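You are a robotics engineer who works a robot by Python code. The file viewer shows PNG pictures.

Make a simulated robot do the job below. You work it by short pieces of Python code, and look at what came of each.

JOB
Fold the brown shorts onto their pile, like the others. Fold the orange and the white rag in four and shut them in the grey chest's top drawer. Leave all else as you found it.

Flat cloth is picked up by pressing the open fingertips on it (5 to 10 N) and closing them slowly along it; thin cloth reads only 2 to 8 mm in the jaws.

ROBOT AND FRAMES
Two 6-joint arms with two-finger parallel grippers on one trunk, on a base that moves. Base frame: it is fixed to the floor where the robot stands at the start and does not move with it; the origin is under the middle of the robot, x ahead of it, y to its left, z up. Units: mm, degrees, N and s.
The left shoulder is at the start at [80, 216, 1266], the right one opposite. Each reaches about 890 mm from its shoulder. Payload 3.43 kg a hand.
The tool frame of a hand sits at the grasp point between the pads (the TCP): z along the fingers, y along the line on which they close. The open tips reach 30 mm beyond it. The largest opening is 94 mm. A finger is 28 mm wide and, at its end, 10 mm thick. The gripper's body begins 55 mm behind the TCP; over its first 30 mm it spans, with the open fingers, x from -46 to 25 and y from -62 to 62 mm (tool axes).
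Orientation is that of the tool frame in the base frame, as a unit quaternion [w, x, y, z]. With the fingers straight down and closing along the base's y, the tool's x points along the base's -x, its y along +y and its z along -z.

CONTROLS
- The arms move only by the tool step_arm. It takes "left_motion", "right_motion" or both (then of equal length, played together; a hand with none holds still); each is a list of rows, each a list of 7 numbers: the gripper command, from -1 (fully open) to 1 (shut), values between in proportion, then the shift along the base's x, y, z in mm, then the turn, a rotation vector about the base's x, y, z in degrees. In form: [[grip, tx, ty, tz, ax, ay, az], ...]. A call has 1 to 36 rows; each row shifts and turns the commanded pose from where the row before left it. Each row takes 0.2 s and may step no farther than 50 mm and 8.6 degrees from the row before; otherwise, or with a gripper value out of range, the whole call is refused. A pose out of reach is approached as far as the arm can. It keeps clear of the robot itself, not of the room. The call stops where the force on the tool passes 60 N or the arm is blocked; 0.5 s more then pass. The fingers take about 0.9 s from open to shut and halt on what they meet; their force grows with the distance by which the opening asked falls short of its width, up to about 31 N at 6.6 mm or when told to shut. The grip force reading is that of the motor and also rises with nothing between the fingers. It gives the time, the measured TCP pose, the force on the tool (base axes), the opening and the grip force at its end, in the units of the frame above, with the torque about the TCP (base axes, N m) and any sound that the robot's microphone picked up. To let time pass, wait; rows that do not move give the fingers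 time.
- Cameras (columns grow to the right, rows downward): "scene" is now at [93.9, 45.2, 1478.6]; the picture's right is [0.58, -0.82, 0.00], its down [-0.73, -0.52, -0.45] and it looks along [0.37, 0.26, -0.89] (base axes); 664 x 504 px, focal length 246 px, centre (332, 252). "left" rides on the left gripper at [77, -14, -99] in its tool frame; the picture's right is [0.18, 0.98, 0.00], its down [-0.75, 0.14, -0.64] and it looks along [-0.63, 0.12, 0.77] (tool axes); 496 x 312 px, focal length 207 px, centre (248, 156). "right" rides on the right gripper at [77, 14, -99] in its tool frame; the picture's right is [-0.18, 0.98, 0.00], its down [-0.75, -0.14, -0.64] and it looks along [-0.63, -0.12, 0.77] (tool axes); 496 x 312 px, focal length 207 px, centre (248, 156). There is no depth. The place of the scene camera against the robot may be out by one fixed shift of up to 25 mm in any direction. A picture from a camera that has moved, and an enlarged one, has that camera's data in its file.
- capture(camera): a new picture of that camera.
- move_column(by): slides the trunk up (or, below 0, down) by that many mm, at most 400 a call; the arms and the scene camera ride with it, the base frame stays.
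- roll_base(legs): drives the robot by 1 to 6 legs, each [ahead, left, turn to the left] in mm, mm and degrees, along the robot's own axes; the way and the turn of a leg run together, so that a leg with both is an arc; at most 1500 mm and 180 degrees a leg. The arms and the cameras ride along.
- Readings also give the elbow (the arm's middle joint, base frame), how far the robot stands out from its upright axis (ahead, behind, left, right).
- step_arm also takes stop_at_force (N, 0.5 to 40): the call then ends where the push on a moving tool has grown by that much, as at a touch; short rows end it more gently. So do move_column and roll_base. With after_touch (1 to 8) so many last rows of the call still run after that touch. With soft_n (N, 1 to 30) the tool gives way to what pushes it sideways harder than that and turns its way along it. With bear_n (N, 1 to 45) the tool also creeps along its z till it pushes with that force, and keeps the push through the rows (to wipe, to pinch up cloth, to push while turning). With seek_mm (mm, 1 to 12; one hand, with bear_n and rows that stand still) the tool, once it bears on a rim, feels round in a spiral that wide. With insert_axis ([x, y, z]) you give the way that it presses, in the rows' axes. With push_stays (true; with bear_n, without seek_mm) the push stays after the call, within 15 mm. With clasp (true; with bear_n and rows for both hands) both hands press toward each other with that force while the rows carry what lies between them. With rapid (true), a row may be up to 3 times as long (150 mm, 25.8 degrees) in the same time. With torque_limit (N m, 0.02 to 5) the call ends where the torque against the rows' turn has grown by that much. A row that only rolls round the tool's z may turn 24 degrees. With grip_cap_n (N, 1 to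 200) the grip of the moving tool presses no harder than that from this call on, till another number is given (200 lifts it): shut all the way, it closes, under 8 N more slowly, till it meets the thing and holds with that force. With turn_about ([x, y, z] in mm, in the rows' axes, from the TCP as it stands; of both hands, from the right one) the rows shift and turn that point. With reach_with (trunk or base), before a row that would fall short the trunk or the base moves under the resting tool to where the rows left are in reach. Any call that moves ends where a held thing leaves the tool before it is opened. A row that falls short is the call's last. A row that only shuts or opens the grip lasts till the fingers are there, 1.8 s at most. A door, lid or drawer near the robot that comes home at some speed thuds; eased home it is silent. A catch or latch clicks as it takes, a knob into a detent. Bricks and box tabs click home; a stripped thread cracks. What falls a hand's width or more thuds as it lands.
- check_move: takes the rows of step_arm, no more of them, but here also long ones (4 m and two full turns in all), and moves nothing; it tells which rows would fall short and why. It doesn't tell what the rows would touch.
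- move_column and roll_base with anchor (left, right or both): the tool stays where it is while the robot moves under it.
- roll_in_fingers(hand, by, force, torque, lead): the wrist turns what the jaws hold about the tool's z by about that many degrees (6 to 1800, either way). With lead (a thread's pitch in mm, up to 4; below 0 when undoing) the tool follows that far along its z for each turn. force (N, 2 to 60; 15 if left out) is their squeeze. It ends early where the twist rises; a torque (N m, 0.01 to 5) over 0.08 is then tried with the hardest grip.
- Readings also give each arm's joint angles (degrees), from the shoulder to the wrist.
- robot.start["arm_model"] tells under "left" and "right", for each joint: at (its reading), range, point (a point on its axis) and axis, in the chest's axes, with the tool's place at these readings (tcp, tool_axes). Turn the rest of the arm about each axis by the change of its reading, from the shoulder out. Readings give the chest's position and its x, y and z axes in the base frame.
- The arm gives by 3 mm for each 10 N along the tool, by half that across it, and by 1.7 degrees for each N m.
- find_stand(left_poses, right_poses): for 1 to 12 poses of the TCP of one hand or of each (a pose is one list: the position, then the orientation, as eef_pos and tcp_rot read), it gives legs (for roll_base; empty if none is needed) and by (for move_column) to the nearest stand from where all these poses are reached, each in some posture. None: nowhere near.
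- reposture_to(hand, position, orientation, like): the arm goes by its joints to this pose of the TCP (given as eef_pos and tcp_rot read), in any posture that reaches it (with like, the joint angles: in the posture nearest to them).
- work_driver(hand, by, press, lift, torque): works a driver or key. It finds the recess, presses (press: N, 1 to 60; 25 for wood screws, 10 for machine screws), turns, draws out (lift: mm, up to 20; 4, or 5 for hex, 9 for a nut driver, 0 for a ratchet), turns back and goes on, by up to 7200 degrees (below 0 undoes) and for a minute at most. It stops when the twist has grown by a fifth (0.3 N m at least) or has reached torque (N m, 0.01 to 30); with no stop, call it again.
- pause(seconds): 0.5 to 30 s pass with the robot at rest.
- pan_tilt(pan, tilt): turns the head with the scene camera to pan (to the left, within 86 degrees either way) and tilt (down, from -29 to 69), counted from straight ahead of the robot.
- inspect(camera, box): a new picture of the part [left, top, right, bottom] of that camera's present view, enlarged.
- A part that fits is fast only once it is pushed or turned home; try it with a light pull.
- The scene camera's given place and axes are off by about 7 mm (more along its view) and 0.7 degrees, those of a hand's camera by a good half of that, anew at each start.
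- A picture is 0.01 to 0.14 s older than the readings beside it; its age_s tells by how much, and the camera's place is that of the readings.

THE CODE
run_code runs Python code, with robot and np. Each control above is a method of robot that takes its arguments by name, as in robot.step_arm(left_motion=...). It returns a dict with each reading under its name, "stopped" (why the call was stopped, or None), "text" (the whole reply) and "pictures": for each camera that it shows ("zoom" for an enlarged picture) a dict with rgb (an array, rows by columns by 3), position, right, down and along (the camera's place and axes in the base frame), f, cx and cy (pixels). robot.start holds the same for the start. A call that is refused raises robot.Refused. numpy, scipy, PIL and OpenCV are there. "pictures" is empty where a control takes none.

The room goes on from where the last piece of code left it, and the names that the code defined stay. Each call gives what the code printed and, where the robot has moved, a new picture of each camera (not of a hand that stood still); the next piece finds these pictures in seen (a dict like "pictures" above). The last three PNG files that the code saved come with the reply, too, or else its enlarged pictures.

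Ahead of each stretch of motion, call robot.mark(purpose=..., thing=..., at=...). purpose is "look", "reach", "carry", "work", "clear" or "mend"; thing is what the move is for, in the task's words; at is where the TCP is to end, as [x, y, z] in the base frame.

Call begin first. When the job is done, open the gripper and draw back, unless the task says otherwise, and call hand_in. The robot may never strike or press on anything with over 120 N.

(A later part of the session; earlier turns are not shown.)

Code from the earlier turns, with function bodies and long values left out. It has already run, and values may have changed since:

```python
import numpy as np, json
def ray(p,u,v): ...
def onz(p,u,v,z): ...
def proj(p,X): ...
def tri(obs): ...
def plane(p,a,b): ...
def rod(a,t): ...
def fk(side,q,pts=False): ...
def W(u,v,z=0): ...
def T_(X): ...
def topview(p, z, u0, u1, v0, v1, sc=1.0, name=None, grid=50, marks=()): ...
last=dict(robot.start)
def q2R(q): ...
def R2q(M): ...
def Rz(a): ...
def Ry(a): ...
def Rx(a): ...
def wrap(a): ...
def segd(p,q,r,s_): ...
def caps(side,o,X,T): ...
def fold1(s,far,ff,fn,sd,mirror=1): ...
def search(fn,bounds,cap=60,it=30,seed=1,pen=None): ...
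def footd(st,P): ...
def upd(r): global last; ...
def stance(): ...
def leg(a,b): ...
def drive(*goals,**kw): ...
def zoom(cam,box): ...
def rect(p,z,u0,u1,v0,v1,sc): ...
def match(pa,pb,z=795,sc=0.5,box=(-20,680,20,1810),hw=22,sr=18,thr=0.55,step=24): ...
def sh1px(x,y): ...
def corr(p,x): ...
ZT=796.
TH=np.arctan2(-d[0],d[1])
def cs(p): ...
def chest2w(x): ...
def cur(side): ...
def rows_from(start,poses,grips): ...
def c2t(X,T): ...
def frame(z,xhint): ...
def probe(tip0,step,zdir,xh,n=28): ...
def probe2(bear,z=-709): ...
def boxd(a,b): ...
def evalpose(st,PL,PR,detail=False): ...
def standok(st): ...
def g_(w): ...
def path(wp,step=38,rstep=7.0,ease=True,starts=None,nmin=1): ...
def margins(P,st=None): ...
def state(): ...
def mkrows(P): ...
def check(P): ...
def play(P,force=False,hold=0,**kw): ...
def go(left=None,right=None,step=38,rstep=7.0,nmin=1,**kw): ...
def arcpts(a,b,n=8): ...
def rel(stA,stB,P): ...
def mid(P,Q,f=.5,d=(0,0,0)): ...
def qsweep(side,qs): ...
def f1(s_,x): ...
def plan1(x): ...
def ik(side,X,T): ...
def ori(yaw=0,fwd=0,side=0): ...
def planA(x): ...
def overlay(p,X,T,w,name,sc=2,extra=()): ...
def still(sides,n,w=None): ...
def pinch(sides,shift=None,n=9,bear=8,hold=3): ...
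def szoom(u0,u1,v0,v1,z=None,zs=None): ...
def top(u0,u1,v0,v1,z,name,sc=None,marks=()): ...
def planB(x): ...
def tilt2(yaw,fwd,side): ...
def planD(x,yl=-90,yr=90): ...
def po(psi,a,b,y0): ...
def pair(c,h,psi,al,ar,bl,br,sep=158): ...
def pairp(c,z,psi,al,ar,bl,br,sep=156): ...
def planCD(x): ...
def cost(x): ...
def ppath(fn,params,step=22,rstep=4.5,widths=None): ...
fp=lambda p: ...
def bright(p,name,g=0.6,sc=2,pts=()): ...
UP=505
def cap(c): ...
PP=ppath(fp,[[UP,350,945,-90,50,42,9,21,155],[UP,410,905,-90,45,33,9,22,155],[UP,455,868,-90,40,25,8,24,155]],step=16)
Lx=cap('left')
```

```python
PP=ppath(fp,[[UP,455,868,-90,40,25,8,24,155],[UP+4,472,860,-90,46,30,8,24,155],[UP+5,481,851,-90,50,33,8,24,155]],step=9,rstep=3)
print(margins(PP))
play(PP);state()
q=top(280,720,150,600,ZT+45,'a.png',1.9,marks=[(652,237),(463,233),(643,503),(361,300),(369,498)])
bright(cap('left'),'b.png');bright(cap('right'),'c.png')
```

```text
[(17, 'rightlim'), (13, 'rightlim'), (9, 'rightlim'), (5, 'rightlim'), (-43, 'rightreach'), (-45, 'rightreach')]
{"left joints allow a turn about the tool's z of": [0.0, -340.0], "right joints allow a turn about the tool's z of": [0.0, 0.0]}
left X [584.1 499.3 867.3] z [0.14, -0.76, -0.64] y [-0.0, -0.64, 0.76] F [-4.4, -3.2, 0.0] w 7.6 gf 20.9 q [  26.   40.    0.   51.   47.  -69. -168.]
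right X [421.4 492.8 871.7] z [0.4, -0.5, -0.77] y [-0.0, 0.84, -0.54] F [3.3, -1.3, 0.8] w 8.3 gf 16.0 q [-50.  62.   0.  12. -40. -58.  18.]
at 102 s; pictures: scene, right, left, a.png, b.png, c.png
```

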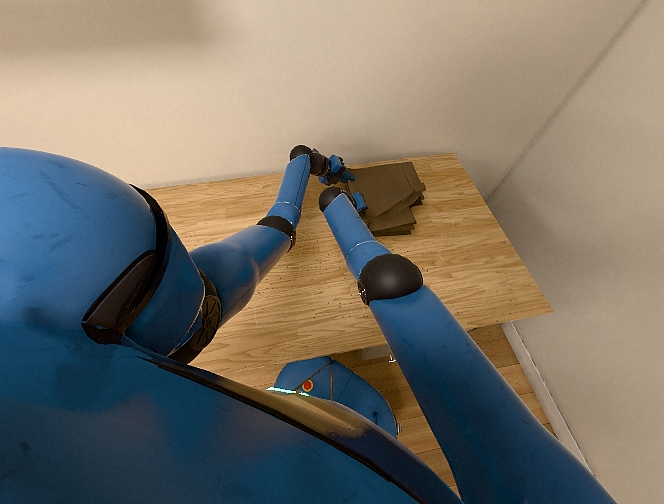

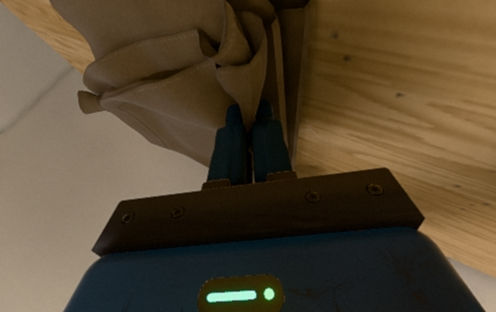

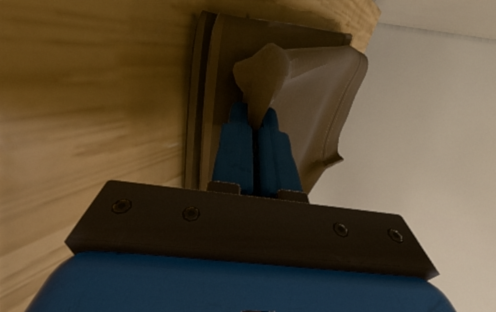

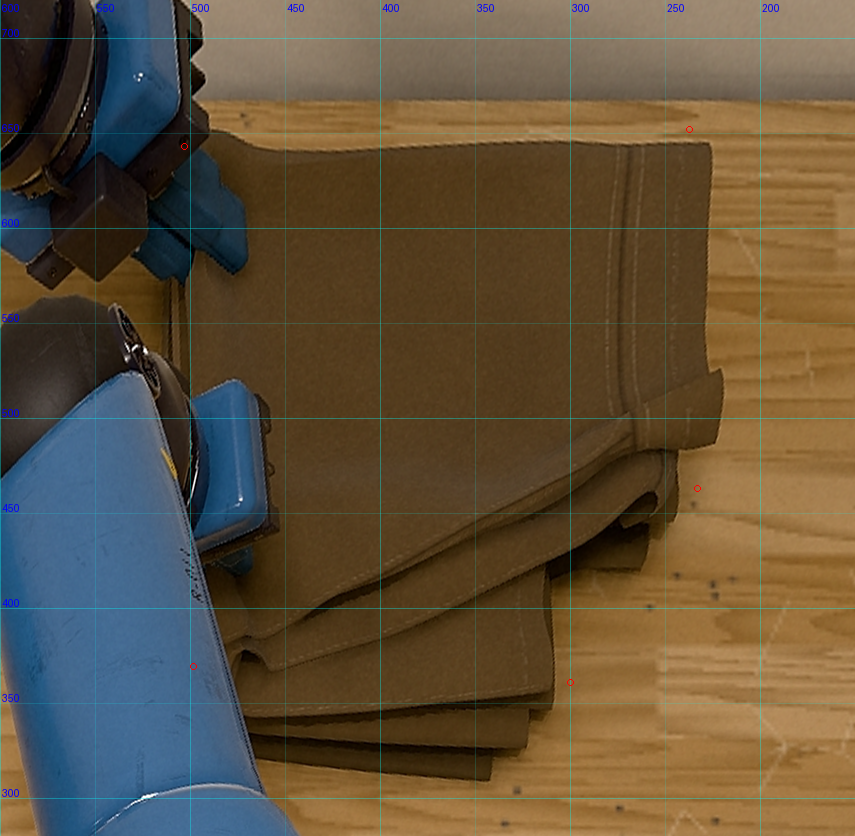

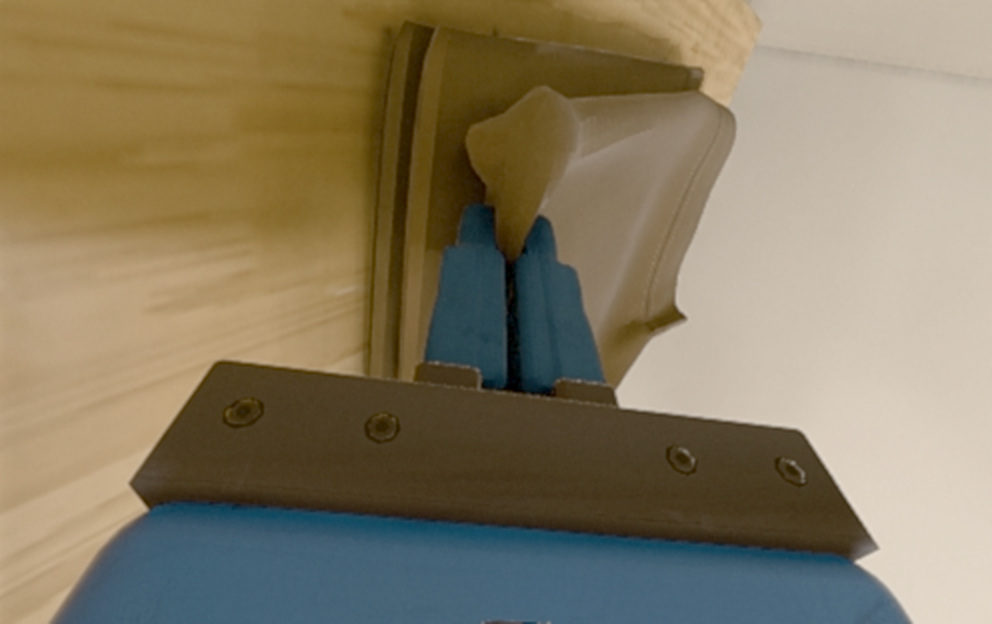

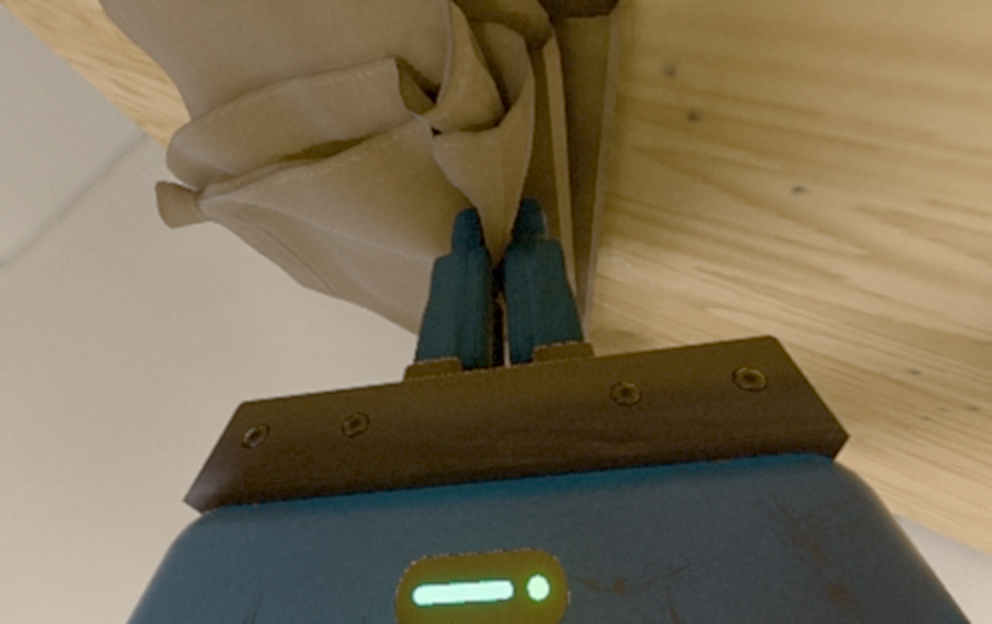

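```python
robot.mark(purpose='clear',thing='the brown shorts',at=list(W(380,520,ZT+170)))
l=cur('left');r_=cur('right')
def back(P,d,dz=0,du=0): return P[0]-d*P[1][:,2]+[du,0,dz]
P=path({'left':[(back(l,1,2),l[1],20),(back(l,6,4),l[1],38),(back(l,45,8),l[1],42),([545,590,985],po(-90,42,12,-90),55)],
        'right':[(back(r_,1,2,-1),r_[1],20),(back(r_,6,4,-2),r_[1],38),(back(r_,45,8,-3),po(-90,30,25,90),42),([335,515,985],po(-90,20,26,90),55)]},step=14)
P={k:(v[0][:1]*2+v[0],np.r_[12,22,np.maximum(v[1],34)]) for k,v in P.items()}
print(margins(P))
play(P);state()
q=top(280,720,150,600,ZT+45,'a.png',1.9,marks=[(652,237),(463,233),(643,503),(361,300),(369,498)])
bright(cap('right'),'b.png');bright(cs(zoom('scene',[340,150,440,240])),'c.png',sc=1)
```

```text
[(4, 'rightlim'), (4, 'rightlim'), (4, 'rightlim'), (14, 'rightlim'), (13, 'rightlim'), (12, 'rightlim'), (12, 'rightlim'), (13, 'rightlim'), (14, 'rightlim'), (15, 'rightlim'), (16, 'rightlim'), (16, 'rightlim'), (17, 'rightlim'), (18, 'rightlim')]
NOT RUN: right hand would fall short: row 4, 5, 6, 7, 8, 9, 10, 11, 12, 13, 14 (row 4: joint 3 at its end (1 is at the shoulder); short by 14.0 mm and 1.0 degrees; another posture of the arm reaches the last pose; with reach_with the robot looks for a place from which the rows are in reach) [(4, 'rightlim'), (4, 'rightlim'), (4, 'rightlim'), (14, 'rightlim'), (13, 'rightlim'), (12, 'rightlim'), (12, 'rightlim'), (13, 'rightlim'), (14, 'rightlim'), (15, 'rightlim'), (16, 'rightlim'), (16, 'rightlim'), (17, 'rightlim'), (18, 'rightlim')]
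Traceback (most recent call last):
  File "code60", line 9, in <module>
    play(P);state()
    ~~~~^^^
  File "code24", line 42, in play
    if 'fall short' in c and not force and 'no row' not in c.lower(): print('NOT RUN:',c,margins(P));raise RuntimeError('short')
                                                                                                     ^^^^^^^^^^^^^^^^^^^^^^^^^^^
RuntimeError: short
at 102 s; pictures: scene
```

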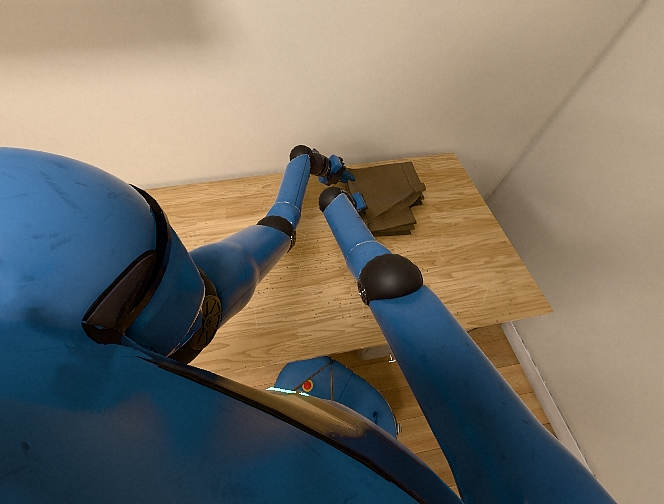

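```python
print(last['right_joint angles'])
q0=np.array(last['right_joint angles'],float)
def jpath(side,dq,n):
    X0,T0c=c2t(*fk(side,np.array(last[side+'_joint angles'],float)));Xc,Tc=cur(side);o=[]
    for f_ in np.linspace(0,1,n+1)[1:]:
        X,T=c2t(*fk(side,np.array(last[side+'_joint angles'],float)+np.array(dq)*f_));o.append((X-X0+Xc,T@T0c.T@Tc))
    return o
for dq in ([-2,-3,0,20,0,-12,0],[-2,0,0,14,0,-12,0],[-2,4,0,6,0,-10,0],[-2,7,0,0,0,-7,0]):
  for n in (2,6):
    o=jpath('right',dq,n);print(dq,n,o[-1][0],robot.check_move(right_motion=rows_from(cur('right'),o,[0]*n))['text'][:150])
```

```text
[-50.5, 62.0, 0.0, 11.9, -40.3, -57.8, 17.9]
[-2, -3, 0, 20, 0, -12, 0] 2 [443.7 509.  957.6] every row is in reach
[-2, -3, 0, 20, 0, -12, 0] 6 [443.7 509.  957.6] every row is in reach
[-2, 0, 0, 14, 0, -12, 0] 2 [441.6 508.6 954.9] every row is in reach
[-2, 0, 0, 14, 0, -12, 0] 6 [441.6 508.6 954.9] every row is in reach
[-2, 4, 0, 6, 0, -10, 0] 2 [442.2 510.4 953.9] every row is in reach
[-2, 4, 0, 6, 0, -10, 0] 6 [442.2 510.4 953.9] every row is in reach
[-2, 7, 0, 0, 0, -7, 0] 2 [445.2 513.7 954.6] every row is in reach
[-2, 7, 0, 0, 0, -7, 0] 6 [445.2 513.7 954.6] every row is in reach
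at 102 s; pictures: scene
```

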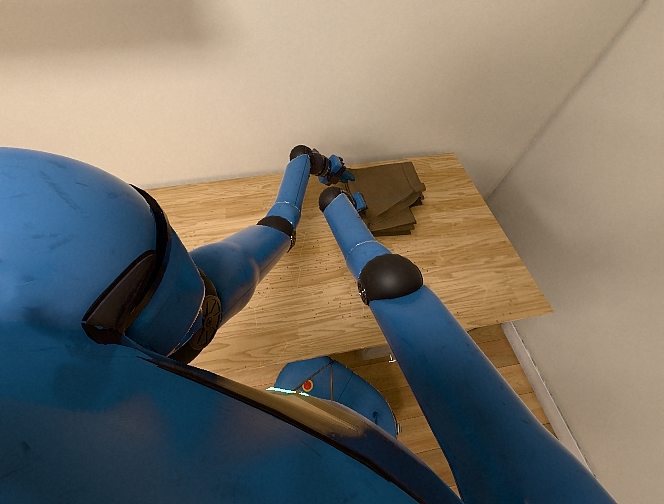

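```python
endR=(np.array([335,515,990.]),po(-90,20,26,90))
for dq in ([-2.5,-3,0,14,0,-7,0],[-2.5,0,0,8,0,-5,0],[-2.5,2,0,4,0,-4,0],[-2.5,4,0,1,0,-4,0]):
  for n in (3,5):
    o=jpath('right',dq,n);o2=[mid(o[-1],endR,f_) for f_ in np.linspace(0,1,7)[1:]]
    print(dq,n,o[-1][0],robot.check_move(right_motion=rows_from(cur('right'),o+o2,[0]*(n+6)))['text'][:150])
```

```text
[-2.5, -3, 0, 14, 0, -7, 0] 3 [439.2 519.1 921.5] every row is in reach
[-2.5, -3, 0, 14, 0, -7, 0] 5 [439.2 519.1 921.5] every row is in reach
[-2.5, 0, 0, 8, 0, -5, 0] 3 [441.4 521.6 920.5] every row is in reach
[-2.5, 0, 0, 8, 0, -5, 0] 5 [441.4 521.6 920.5] every row is in reach
[-2.5, 2, 0, 4, 0, -4, 0] 3 [440.8 522.5 919.8] every row is in reach
[-2.5, 2, 0, 4, 0, -4, 0] 5 [440.8 522.5 919.8] every row is in reach
[-2.5, 4, 0, 1, 0, -4, 0] 3 [440.7 522.5 925.3] every row is in reach
[-2.5, 4, 0, 1, 0, -4, 0] 5 [440.7 522.5 925.3] every row is in reach
at 102 s; pictures: scene
```

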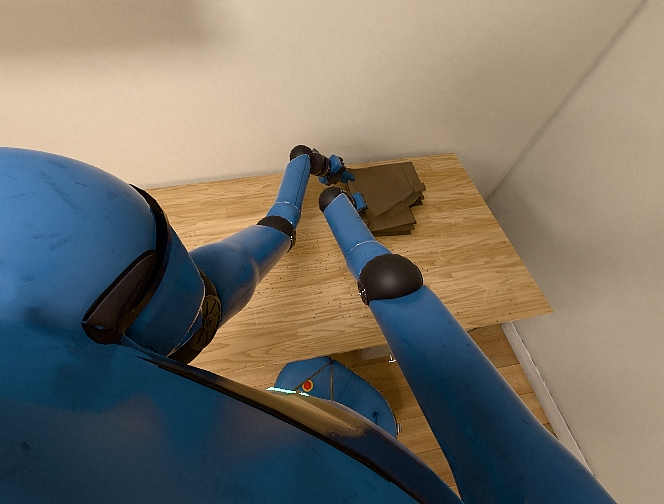

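```python
l=cur('left');r_=cur('right')
o=jpath('right',[-2.5,-3,0,14,0,-7,0],4);endR=(np.array([370,530,985.]),po(-90,22,26,90));oR_=[r_]*3+o+[mid(o[-1],endR,f_) for f_ in (.3,.6,.85,1)]
lb=(back(l,48,10),l[1]);endL=(np.array([545,590,985.]),po(-90,42,12,-90))
oL_=[l,(back(l,0,2),l[1]),(back(l,1,4),l[1])]+[mid((back(l,1,4),l[1]),lb,f_) for f_ in (.2,.45,.72,1)]+[mid(lb,endL,f_) for f_ in (.3,.6,.85,1)]
ws=np.array([16,28,36,38,40,42,42,46,50,55,55.])
P={'left':(oL_,ws),'right':(oR_,ws)}
play(P);state()
q=top(280,720,150,600,ZT+45,'a.png',1.9,marks=[(652,237),(463,233),(643,503),(361,300),(369,498)])
bright(cap('right'),'b.png');bright(cs(zoom('scene',[340,150,440,240])),'c.png',sc=1)
```

```text
{"left joints allow a turn about the tool's z of": [20.0, -320.0], "right joints allow a turn about the tool's z of": [170.0, -170.0]}
left X [545.1 590.6 984.7] z [0.21, -0.66, -0.72] y [-0.0, -0.74, 0.67] F [0.7, -2.0, -1.5] w 55.0 gf 0.0 q [  31.   31.    0.   91.   37.  -95. -151.]
right X [369.9 530.9 982.5] z [0.44, -0.33, -0.83] y [-0.01, 0.93, -0.38] F [-1.0, 0.3, -2.0] w 55.3 gf 0.2 q [-52.  42.   0.  74. -24. -91.  -2.]
at 110 s; pictures: scene, right, left, a.png, b.png, c.png
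```

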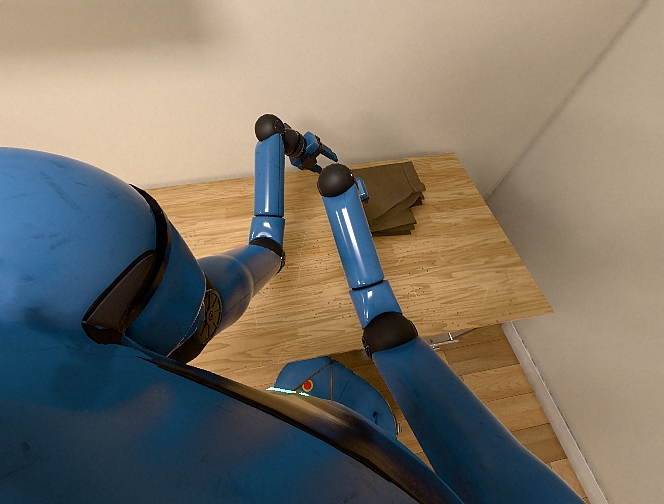

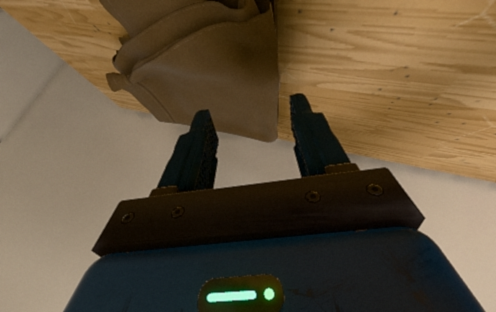

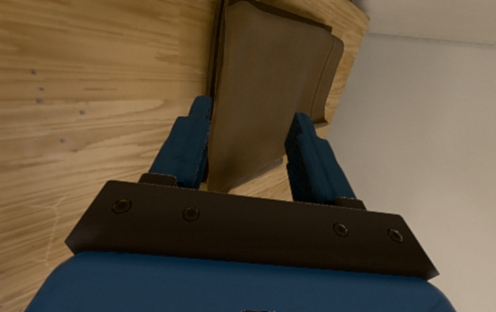

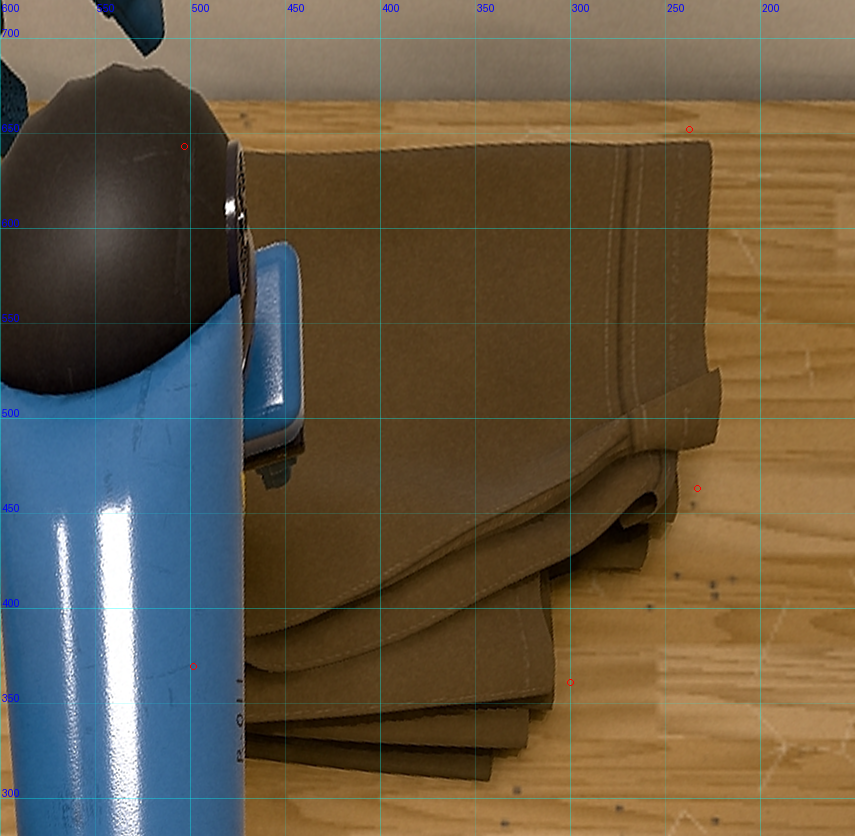

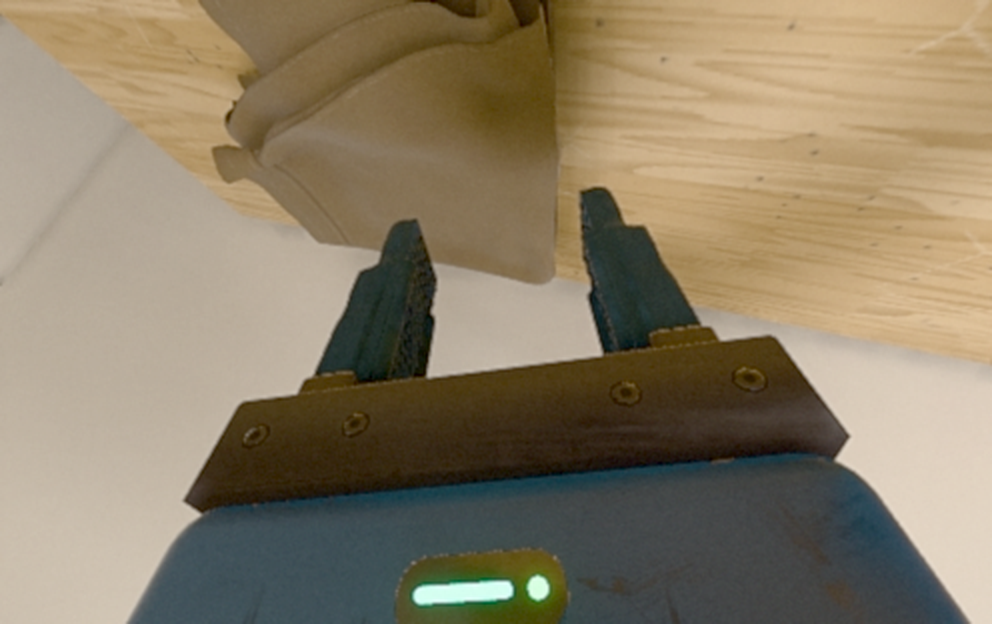

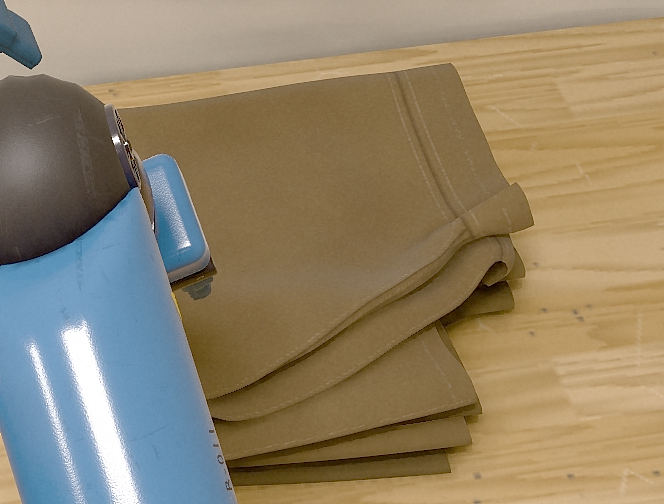

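```python
Zp=cs(zoom('scene',[395,175,435,215]));Rp=zoom('right',[95,40,165,110]);Lp=zoom('left',[280,10,360,150]);Rf=cap('right');Sf=cs(zoom('scene',[340,150,440,240]))
for n,a,b in (('tip near',(534,225),(213,148)),('tip far',(517,183),(228,182)),('far waist',(452,64),(316,241))):
    X,e=tri([(Sf,*a),(Rf,b[0]/2,b[1]/2)]);print(n,T_(X),e)
bright(Zp,'a.png',sc=1);bright(Rp,'b.png',sc=2);bright(Lp,'c.png',sc=2)
```

```text
tip near [465.  242.6 868.7] [array([-0.8, -1.9]), array([-0.5, -0.8])]
tip far [483.7 252.5 886.5] [array([-0.1, -0. ]), array([0., 0.])]
far waist [616.7 239.7 862.7] [array([3.6, 4. ]), array([1.2, 1.4])]
at 110 s; pictures: a.png, b.png, c.png
```

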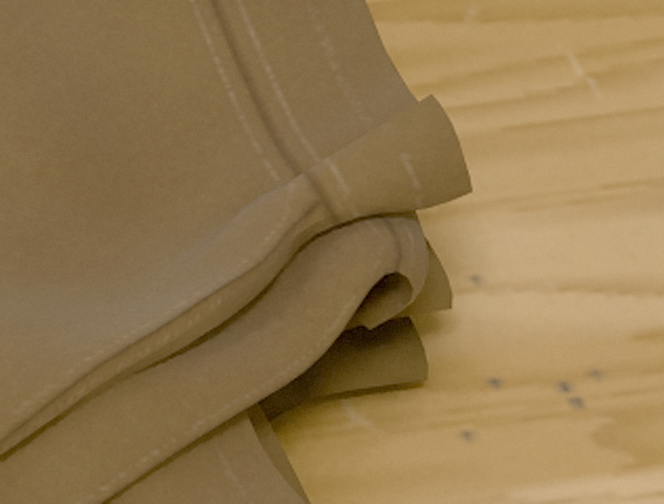

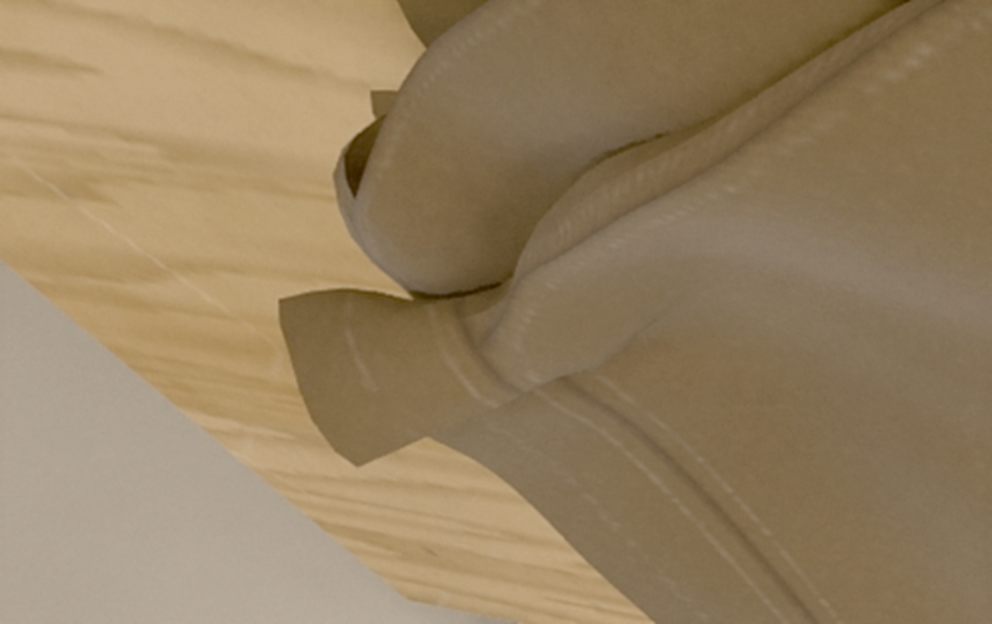

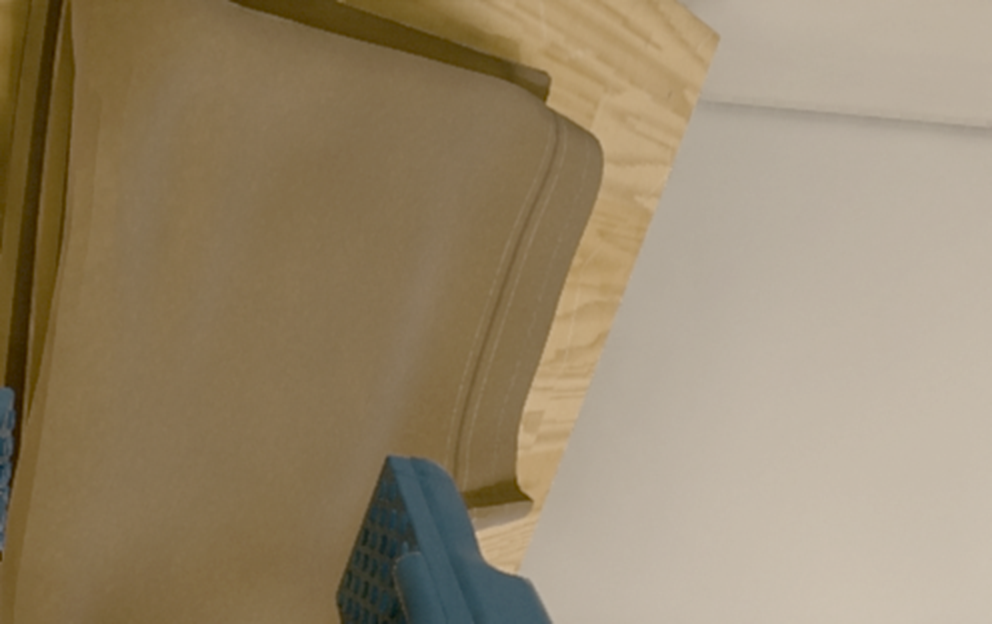

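```python
ZT=801.;CB=np.array([0.,-2,5])
def hook(Q,b=15,p=28,w=85):
    b_,p_=np.radians(b),np.radians(p);T=frame([np.cos(p_)*np.cos(b_),np.cos(p_)*np.sin(b_),-np.sin(p_)],[np.sin(b_),-np.cos(b_),0])
    return np.array(Q,float)-30*T[:,2]-w/2*T[:,1],T
st=stance()+[0,0,0,-120]
Lp_=(np.array([330,700,930.]),ori(-60,25,-15))
for Q in ([395,275,845],[441,288,833],[474,293,862],[474,290,887],[480,230,870]):
    print({k:np.round(v) for k,v in evalpose(st,Lp_,hook(Q),True).items() if k.endswith('q') or v<60})
print({k:np.round(v) for k,v in evalpose(st,cur('left'),cur('right'),True).items() if k.endswith('q') or v<60})
print({k:np.round(v) for k,v in evalpose(stance(),(Lp_[0]+[0,0,120],Lp_[1]),hook([395,275,965]),True).items() if k.endswith('q') or v<60})
```

```text
{'leftlim': np.float64(-36.0), 'lefttable': np.float64(-34.0), 'leftq': array([  42.,   11.,    0.,  142.,   47., -127.,  -19.]), 'rightq': array([ -13.,   41.,    0.,   69.,   43.,  -64., -137.])}
{'leftlim': np.float64(-36.0), 'lefttable': np.float64(-34.0), 'rightlim': np.float64(45.0), 'leftq': array([  42.,   11.,    0.,  142.,   47., -127.,  -19.]), 'rightq': array([ -17.,   48.,    0.,   54.,   44.,  -56., -141.])}
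{'leftlim': np.float64(-36.0), 'lefttable': np.float64(-34.0), 'rightlim': np.float64(26.0), 'leftq': array([  42.,   11.,    0.,  142.,   47., -127.,  -19.]), 'rightq': array([ -18.,   55.,    0.,   44.,   44.,  -54., -141.])}
{'leftlim': np.float64(-36.0), 'lefttable': np.float64(-34.0), 'rightlim': np.float64(30.0), 'leftq': array([  42.,   11.,    0.,  142.,   47., -127.,  -19.]), 'rightq': array([ -18.,   56.,    0.,   47.,   43.,  -56., -139.])}
{'leftlim': np.float64(-36.0), 'lefttable': np.float64(-34.0), 'rightreach': np.float64(-49.0), 'leftq': array([  42.,   11.,    0.,  142.,   47., -127.,  -19.])}
{'leftlim': np.float64(21.0), 'rightlim': np.float64(13.0), 'leftq': array([  31.,   41.,    0.,   97.,   39., -108., -141.]), 'rightq': array([ -52.,   52.,    0.,   79.,  -24., -104.,   -8.])}
{'leftlim': np.float64(-36.0), 'leftq': array([  42.,   11.,    0.,  142.,   47., -127.,  -19.]), 'rightq': array([ -13.,   41.,    0.,   69.,   43.,  -64., -137.])}
at 110 s; pictures: none, as the robot has not moved
```

```python
st=stance()+[0,0,0,-130]
Lp_=(np.array([470,690,930.]),ori(-25,55,0))
print({k:np.round(v) for k,v in evalpose(st,Lp_,hook([385,278,850],12),True).items() if k.endswith('q') or v<60})
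a=(Lp_[0]+[0,0,130],Lp_[1]);b=hook([385,278,850+130],12)
P=path({'left':[(*mid(cur('left'),a,.5,(0,0,10)),55),(*a,55)],'right':[(*mid(cur('right'),b,.5,(-10,0,5)),70),(*b,85)]},step=30,rstep=7.5)
print(margins(P),check(P))
robot.mark(purpose='mend',thing='the brown shorts: untuck the waist corner',at=list(W(*hook([474,290,887],12)[0])))
play(P)
r=upd(robot.move_column(by=-130));state();print(stance())
bright(cap('right'),'a.png')
```

```text
{'leftlim': np.float64(40.0), 'lefttable': np.float64(-45.0), 'righttable': np.float64(44.0), 'leftq': array([ 31.,  11.,   0., 134.,  11., -90.,  -8.]), 'rightq': array([ -14.,   39.,    0.,   76.,   39.,  -66., -131.])}
[(15, 'rightlim'), (19, 'rightlim'), (23, 'rightlim'), (28, 'rightlim'), (34, 'rightlim'), (39, 'rightlim'), (46, 'rightlim'), (52, 'rightlim'), (59, 'rightlim'), (67, 'rightlim'), (74, 'rightlim'), (74, 'leftlim'), (67, 'leftlim'), (61, 'leftlim'), (56, 'leftlim'), (51, 'leftlim'), (46, 'leftlim'), (42, 'leftlim'), (40, 'leftlim')] every row is in reach
{"left joints allow a turn about the tool's z of": [160.0, -180.0], "right joints allow a turn about the tool's z of": [300.0, -40.0]}
left X [471.1 689.5 973.9] z [0.74, -0.35, -0.57] y [0.43, 0.91, -0.0] F [0.3, 2.0, 0.3] w 55.0 gf 0.1 q [ 31.  12.   0. 134.  11. -91.  -7.]
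right X [377.9 276.  934.2] z [0.87, 0.18, -0.47] y [-0.46, -0.09, -0.88] F [-1.7, 1.8, -1.9] w 85.3 gf 0.0 q [ -14.   38.    0.   75.   40.  -65. -132.]
[-200.4  722.7  -42.8 1199.1]
at 117 s; hardest press of base, trunk or arm so far: 36 N; pictures: scene, right, left, a.png
```

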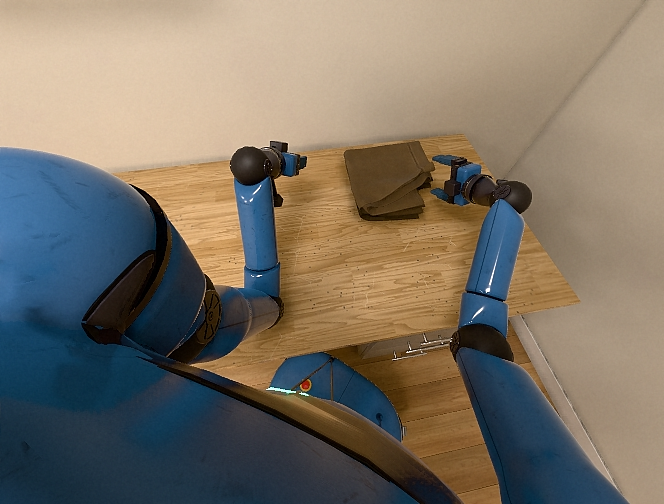

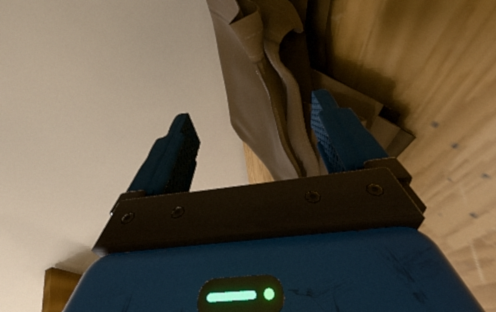

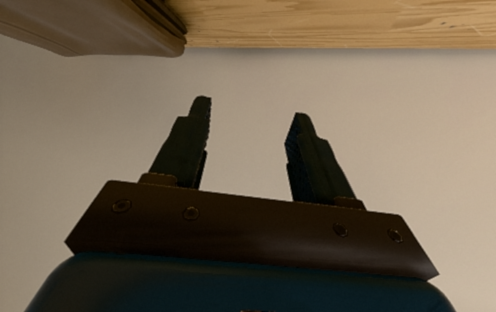

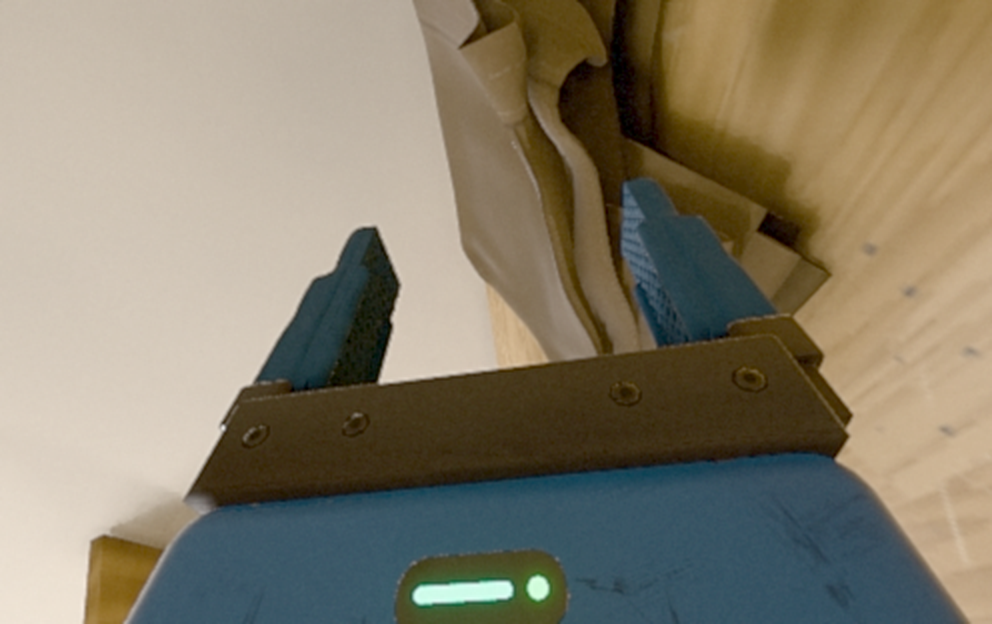

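```python
print(r['stopped'],r['left_elbow'],r['right_elbow'])
_play=play
def play(P,force=False,tol=-5,**kw):
    ms=margins(P);bad=[m for m in ms[1:] if (m[0]<25 and m[1].endswith('table') and m[0]<ms[0][0]+1) or m[0]<tol]
    if bad and not force: print('NOT RUN, model margins:',ms);raise RuntimeError('margin')
    return _play(P,**kw)
def evalfull(st,PL,PR): return {k:np.round(v) for k,v in evalpose(st,PL,PR,True).items() if k.endswith('q') or v<60}
def column(by,anchor=None):
    st=stance()+[0,0,0,by];Ps=[(cur(s_)[0]+[0,0,0 if anchor in(s_,'both') else by],cur(s_)[1]) for s_ in('left','right')]
    m=evalpose(st,*Ps,True)
    if min(m.get('lefttable',-99),m.get('righttable',-99))<25 and st[0]>-520: print(m);raise RuntimeError('elbow')
    r=upd(robot.move_column(by=float(by),**({'anchor':anchor} if anchor else {})));print('column',r['stopped'],stance());return r
a=(np.array([560,590,1075.]),ori(-32,68,0))
print(evalfull(stance(),a,cur('right')))
P=path({'left':[(*a,55)]});print(margins(P))
robot.mark(purpose='mend',thing='left elbow off the table',at=list(W(*a[0])))
play(P);state();print(last['left_elbow'])
Rh=cap('right');Sh=cs(zoom('scene',[385,160,450,225]))
pts=[(441,288,833),(474,293,862),(430,290,845),(450,265,850)]
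bright(Rh,'a.png',pts=pts);bright(Sh,'b.png',sc=1,pts=pts)
q=top(280,720,150,600,ZT+45,'c.png',1.9,marks=[(652,237),(463,233),(643,503),(361,300),(369,498)])
```

```text
the arm was blocked (left forearm on something outside, left, 0.80 m up); the commanded pose is now the measured one [449.0, 835.0, 852.0] [321.0, 400.0, 938.0]
{'lefttable': np.float64(48.0), 'leftq': array([ 24.,  30.,   0., 117.,  12., -80.,  -7.]), 'rightq': array([ -14.,   38.,    0.,   75.,   40.,  -65., -132.])}
[(1, 'lefttable'), (12, 'lefttable'), (25, 'lefttable'), (40, 'lefttable'), (48, 'lefttable')]
{"left joints allow a turn about the tool's z of": [160.0, -180.0], 'hardest press of base, trunk or arm so far': '36 N', 'stops so far': 1}
left X [ 560.3  589.7 1075.4] z [0.79, -0.49, -0.38] y [0.53, 0.85, -0.0] F [0.1, 1.5, 0.8] w 55.0 gf 0.0 q [ 24.  30.   0. 117.  12. -80.  -7.]
right X [378.4 276.1 933.5] z [0.87, 0.18, -0.47] y [-0.46, -0.09, -0.88] F [-2.4, 2.3, -2.0] w 85.3 gf 0.2 q [ -14.   38.    0.   75.   40.  -65. -132.]
[550.0, 799.0, 905.0]
at 118 s; hardest press of base, trunk or arm so far: 36 N; pictures: scene, left, a.png, b.png, c.png
```

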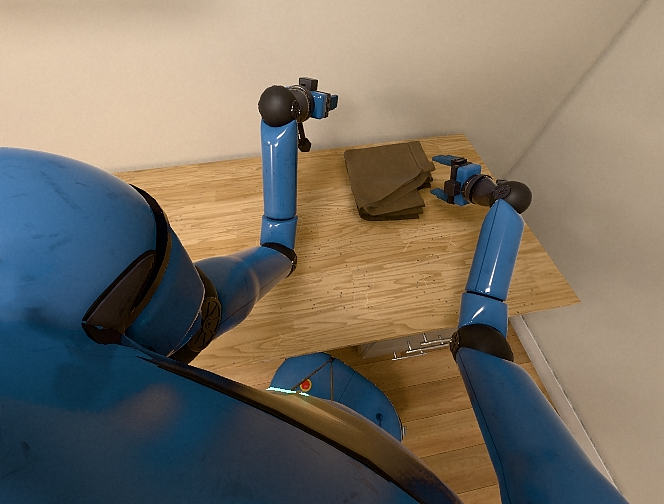

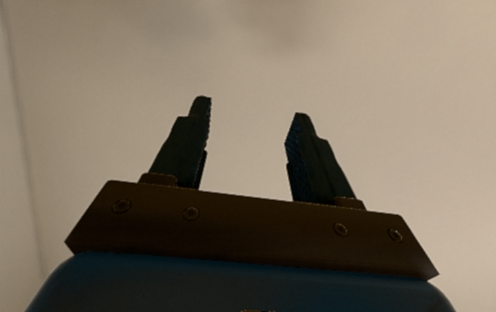

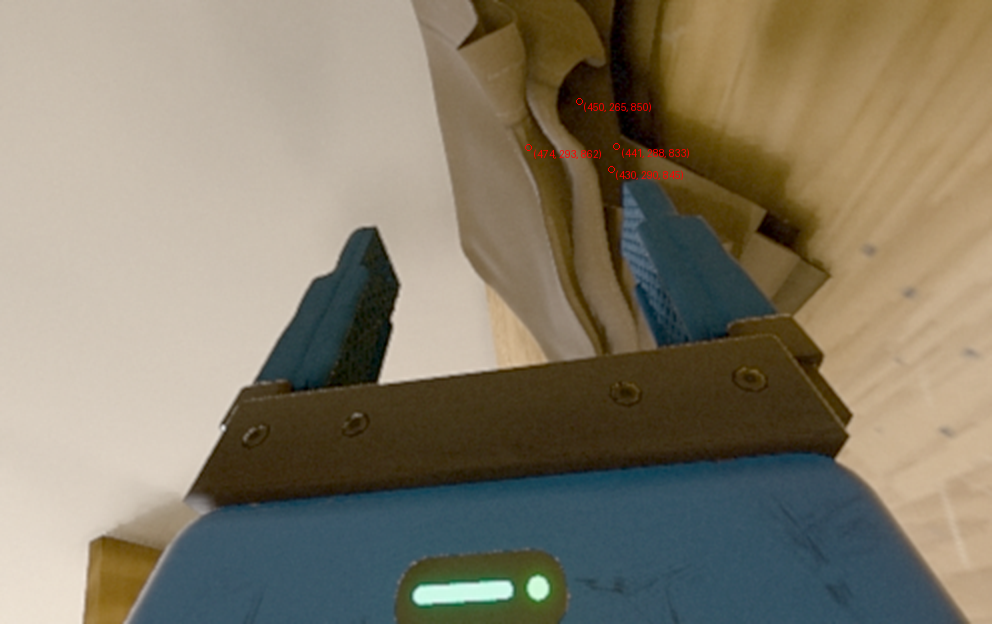

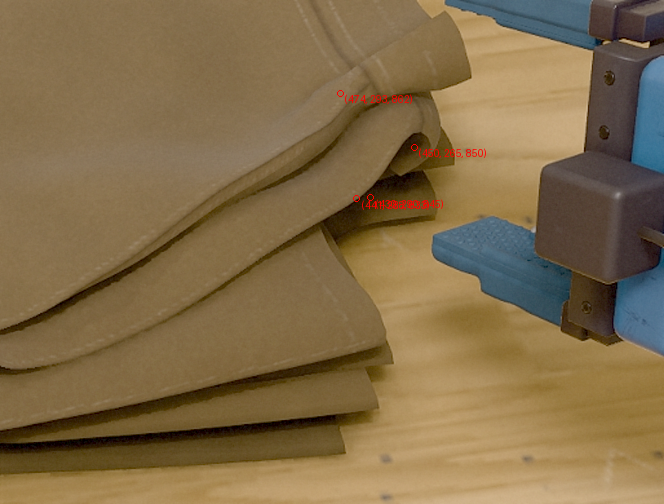

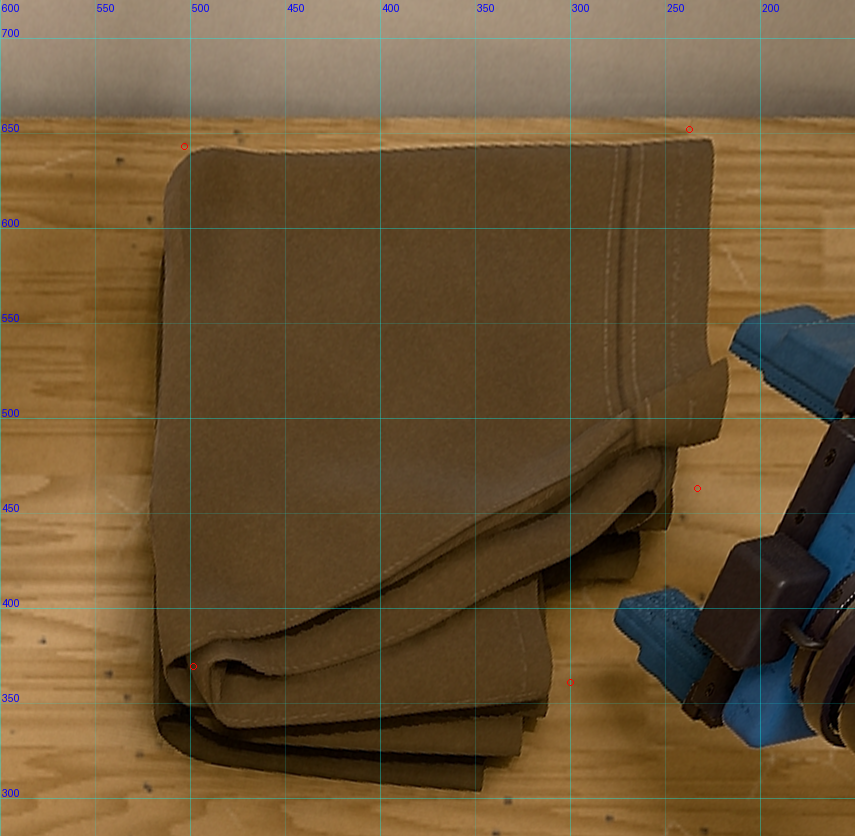

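```python
for n,a,b in (('arch',(420,130),(560,95)),('flap end',(398,175),(603,64)),('pile edge at hem',(325,222),(622,137))):
    X,e=tri([(Sh,*a),(Rh,b[0]/2,b[1]/2)]);print(n,T_(X),e)
robot.mark(purpose='mend',thing='the brown shorts: untuck the waist corner',at=list(W(*hook([468,286,888],8)[0])))
P=path({'right':[(*hook(Q,8,27),85) for Q in ([412,279,848],[440,284,843],[466,287,845],[468,286,888])]},step=13)
print(margins(P));play(P);state()
bright(cap('right'),'a.png');bright(cs(zoom('scene',[385,150,460,225])),'b.png',sc=1)
```

```text
arch [455.  262.5 855.8] [array([ 0.4, -2.3]), array([1. , 0.2])]
flap end [461.1 259.4 826.1] [array([ 0.7, -5.9]), array([2.7, 0.4])]
pile edge at hem [450.6 293.4 816. ] [array([ 0.2, -8.8]), array([3.7, 0.5])]
[(49, 'lefttable'), (49, 'lefttable'), (49, 'lefttable'), (49, 'lefttable'), (49, 'lefttable'), (49, 'lefttable'), (48, 'rightlim'), (36, 'rightlim'), (31, 'rightlim'), (32, 'rightlim'), (35, 'rightlim'), (39, 'rightlim'), (42, 'rightlim')]
{"right joints allow a turn about the tool's z of": [300.0, -40.0], 'hardest press of base, trunk or arm so far': '36 N', 'stops so far': 1}
left X [ 560.2  590.1 1074.9] z [0.79, -0.49, -0.38] y [0.53, 0.85, -0.0] F [0.2, 1.6, 1.1] w 55.0 gf 0.0 q [ 24.  30.   0. 117.  12. -80.  -7.]
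right X [461.2 285.5 939.6] z [0.88, 0.12, -0.45] y [-0.45, -0.06, -0.89] F [-1.1, 1.3, -1.2] w 85.4 gf 0.2 q [ -19.   50.    0.   53.   37.  -51. -132.]
at 122 s; hardest press of base, trunk or arm so far: 36 N; pictures: scene, right, a.png, b.png
```

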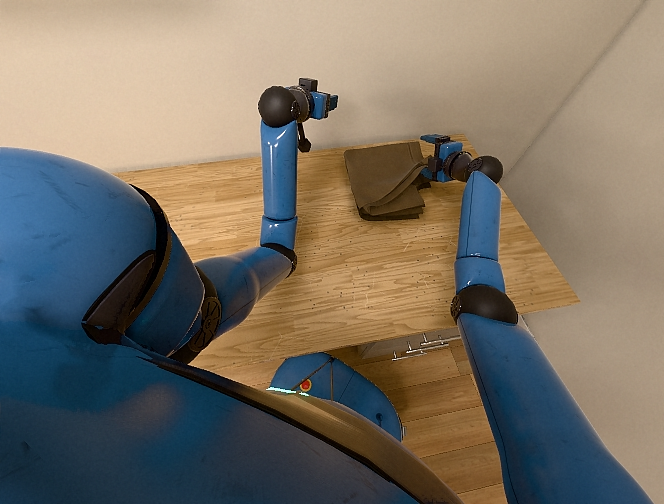

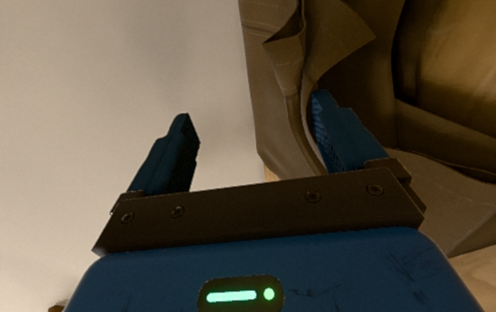

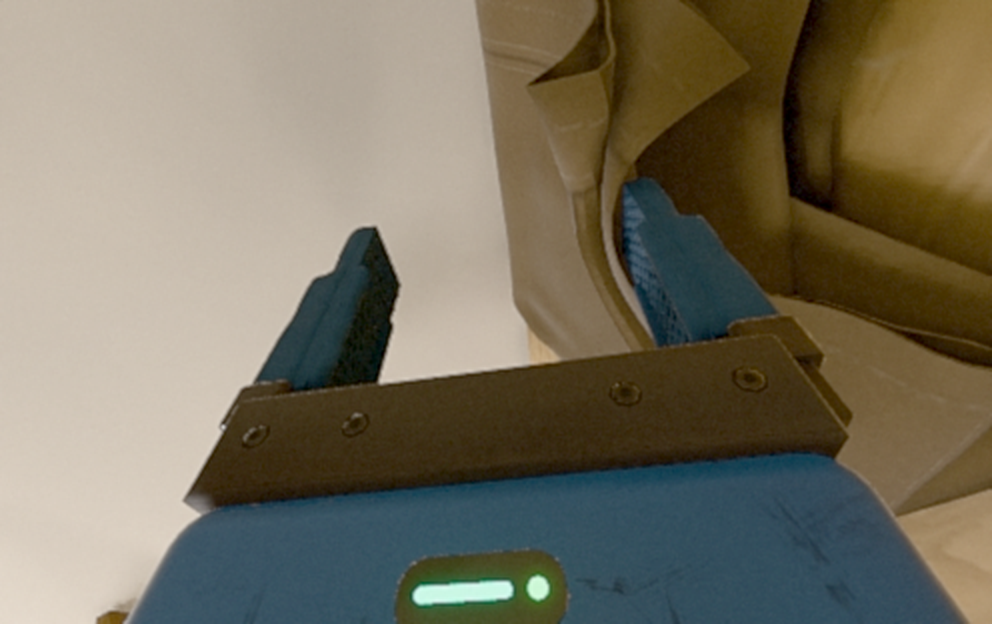

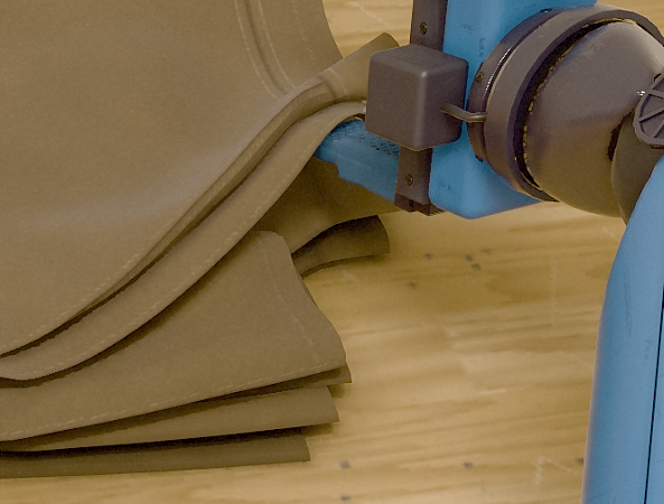

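```python
P=path({'right':[(*hook(Q,b,27),85) for Q,b in (([467,258,872],6),([464,225,850],3),([458,190,846],0),([420,175,860],0))]},step=13)
print(margins(P));play(P);state()
bright(cap('right'),'a.png');bright(cs(zoom('scene',[385,150,460,225])),'b.png',sc=1)
q=top(280,720,150,600,ZT+45,'c.png',1.9,marks=[(652,237),(463,233),(643,503),(361,300),(369,498)])
```

```text
[(39, 'rightlim'), (35, 'rightlim'), (31, 'rightlim'), (26, 'rightlim'), (22, 'rightlim'), (18, 'rightlim'), (14, 'rightlim'), (11, 'rightlim'), (10, 'rightlim'), (12, 'rightlim'), (19, 'rightlim'), (30, 'rightlim'), (37, 'rightlim')]
{"right joints allow a turn about the tool's z of": [300.0, -30.0], 'hardest press of base, trunk or arm so far': '36 N', 'stops so far': 1}
left X [ 560.2  590.1 1074.9] z [0.79, -0.49, -0.38] y [0.53, 0.85, -0.0] F [-0.2, 1.3, 1.4] w 55.0 gf 0.0 q [ 24.  30.   0. 117.  12. -80.  -7.]
right X [411.7 175.1 911.5] z [0.89, 0.01, -0.45] y [-0.45, 0.0, -0.89] F [-1.9, 1.9, -1.7] w 85.3 gf 0.1 q [ -10.   49.    0.   51.   41.  -49. -136.]
at 125 s; hardest press of base, trunk or arm so far: 36 N; pictures: scene, right, a.png, b.png, c.png
```

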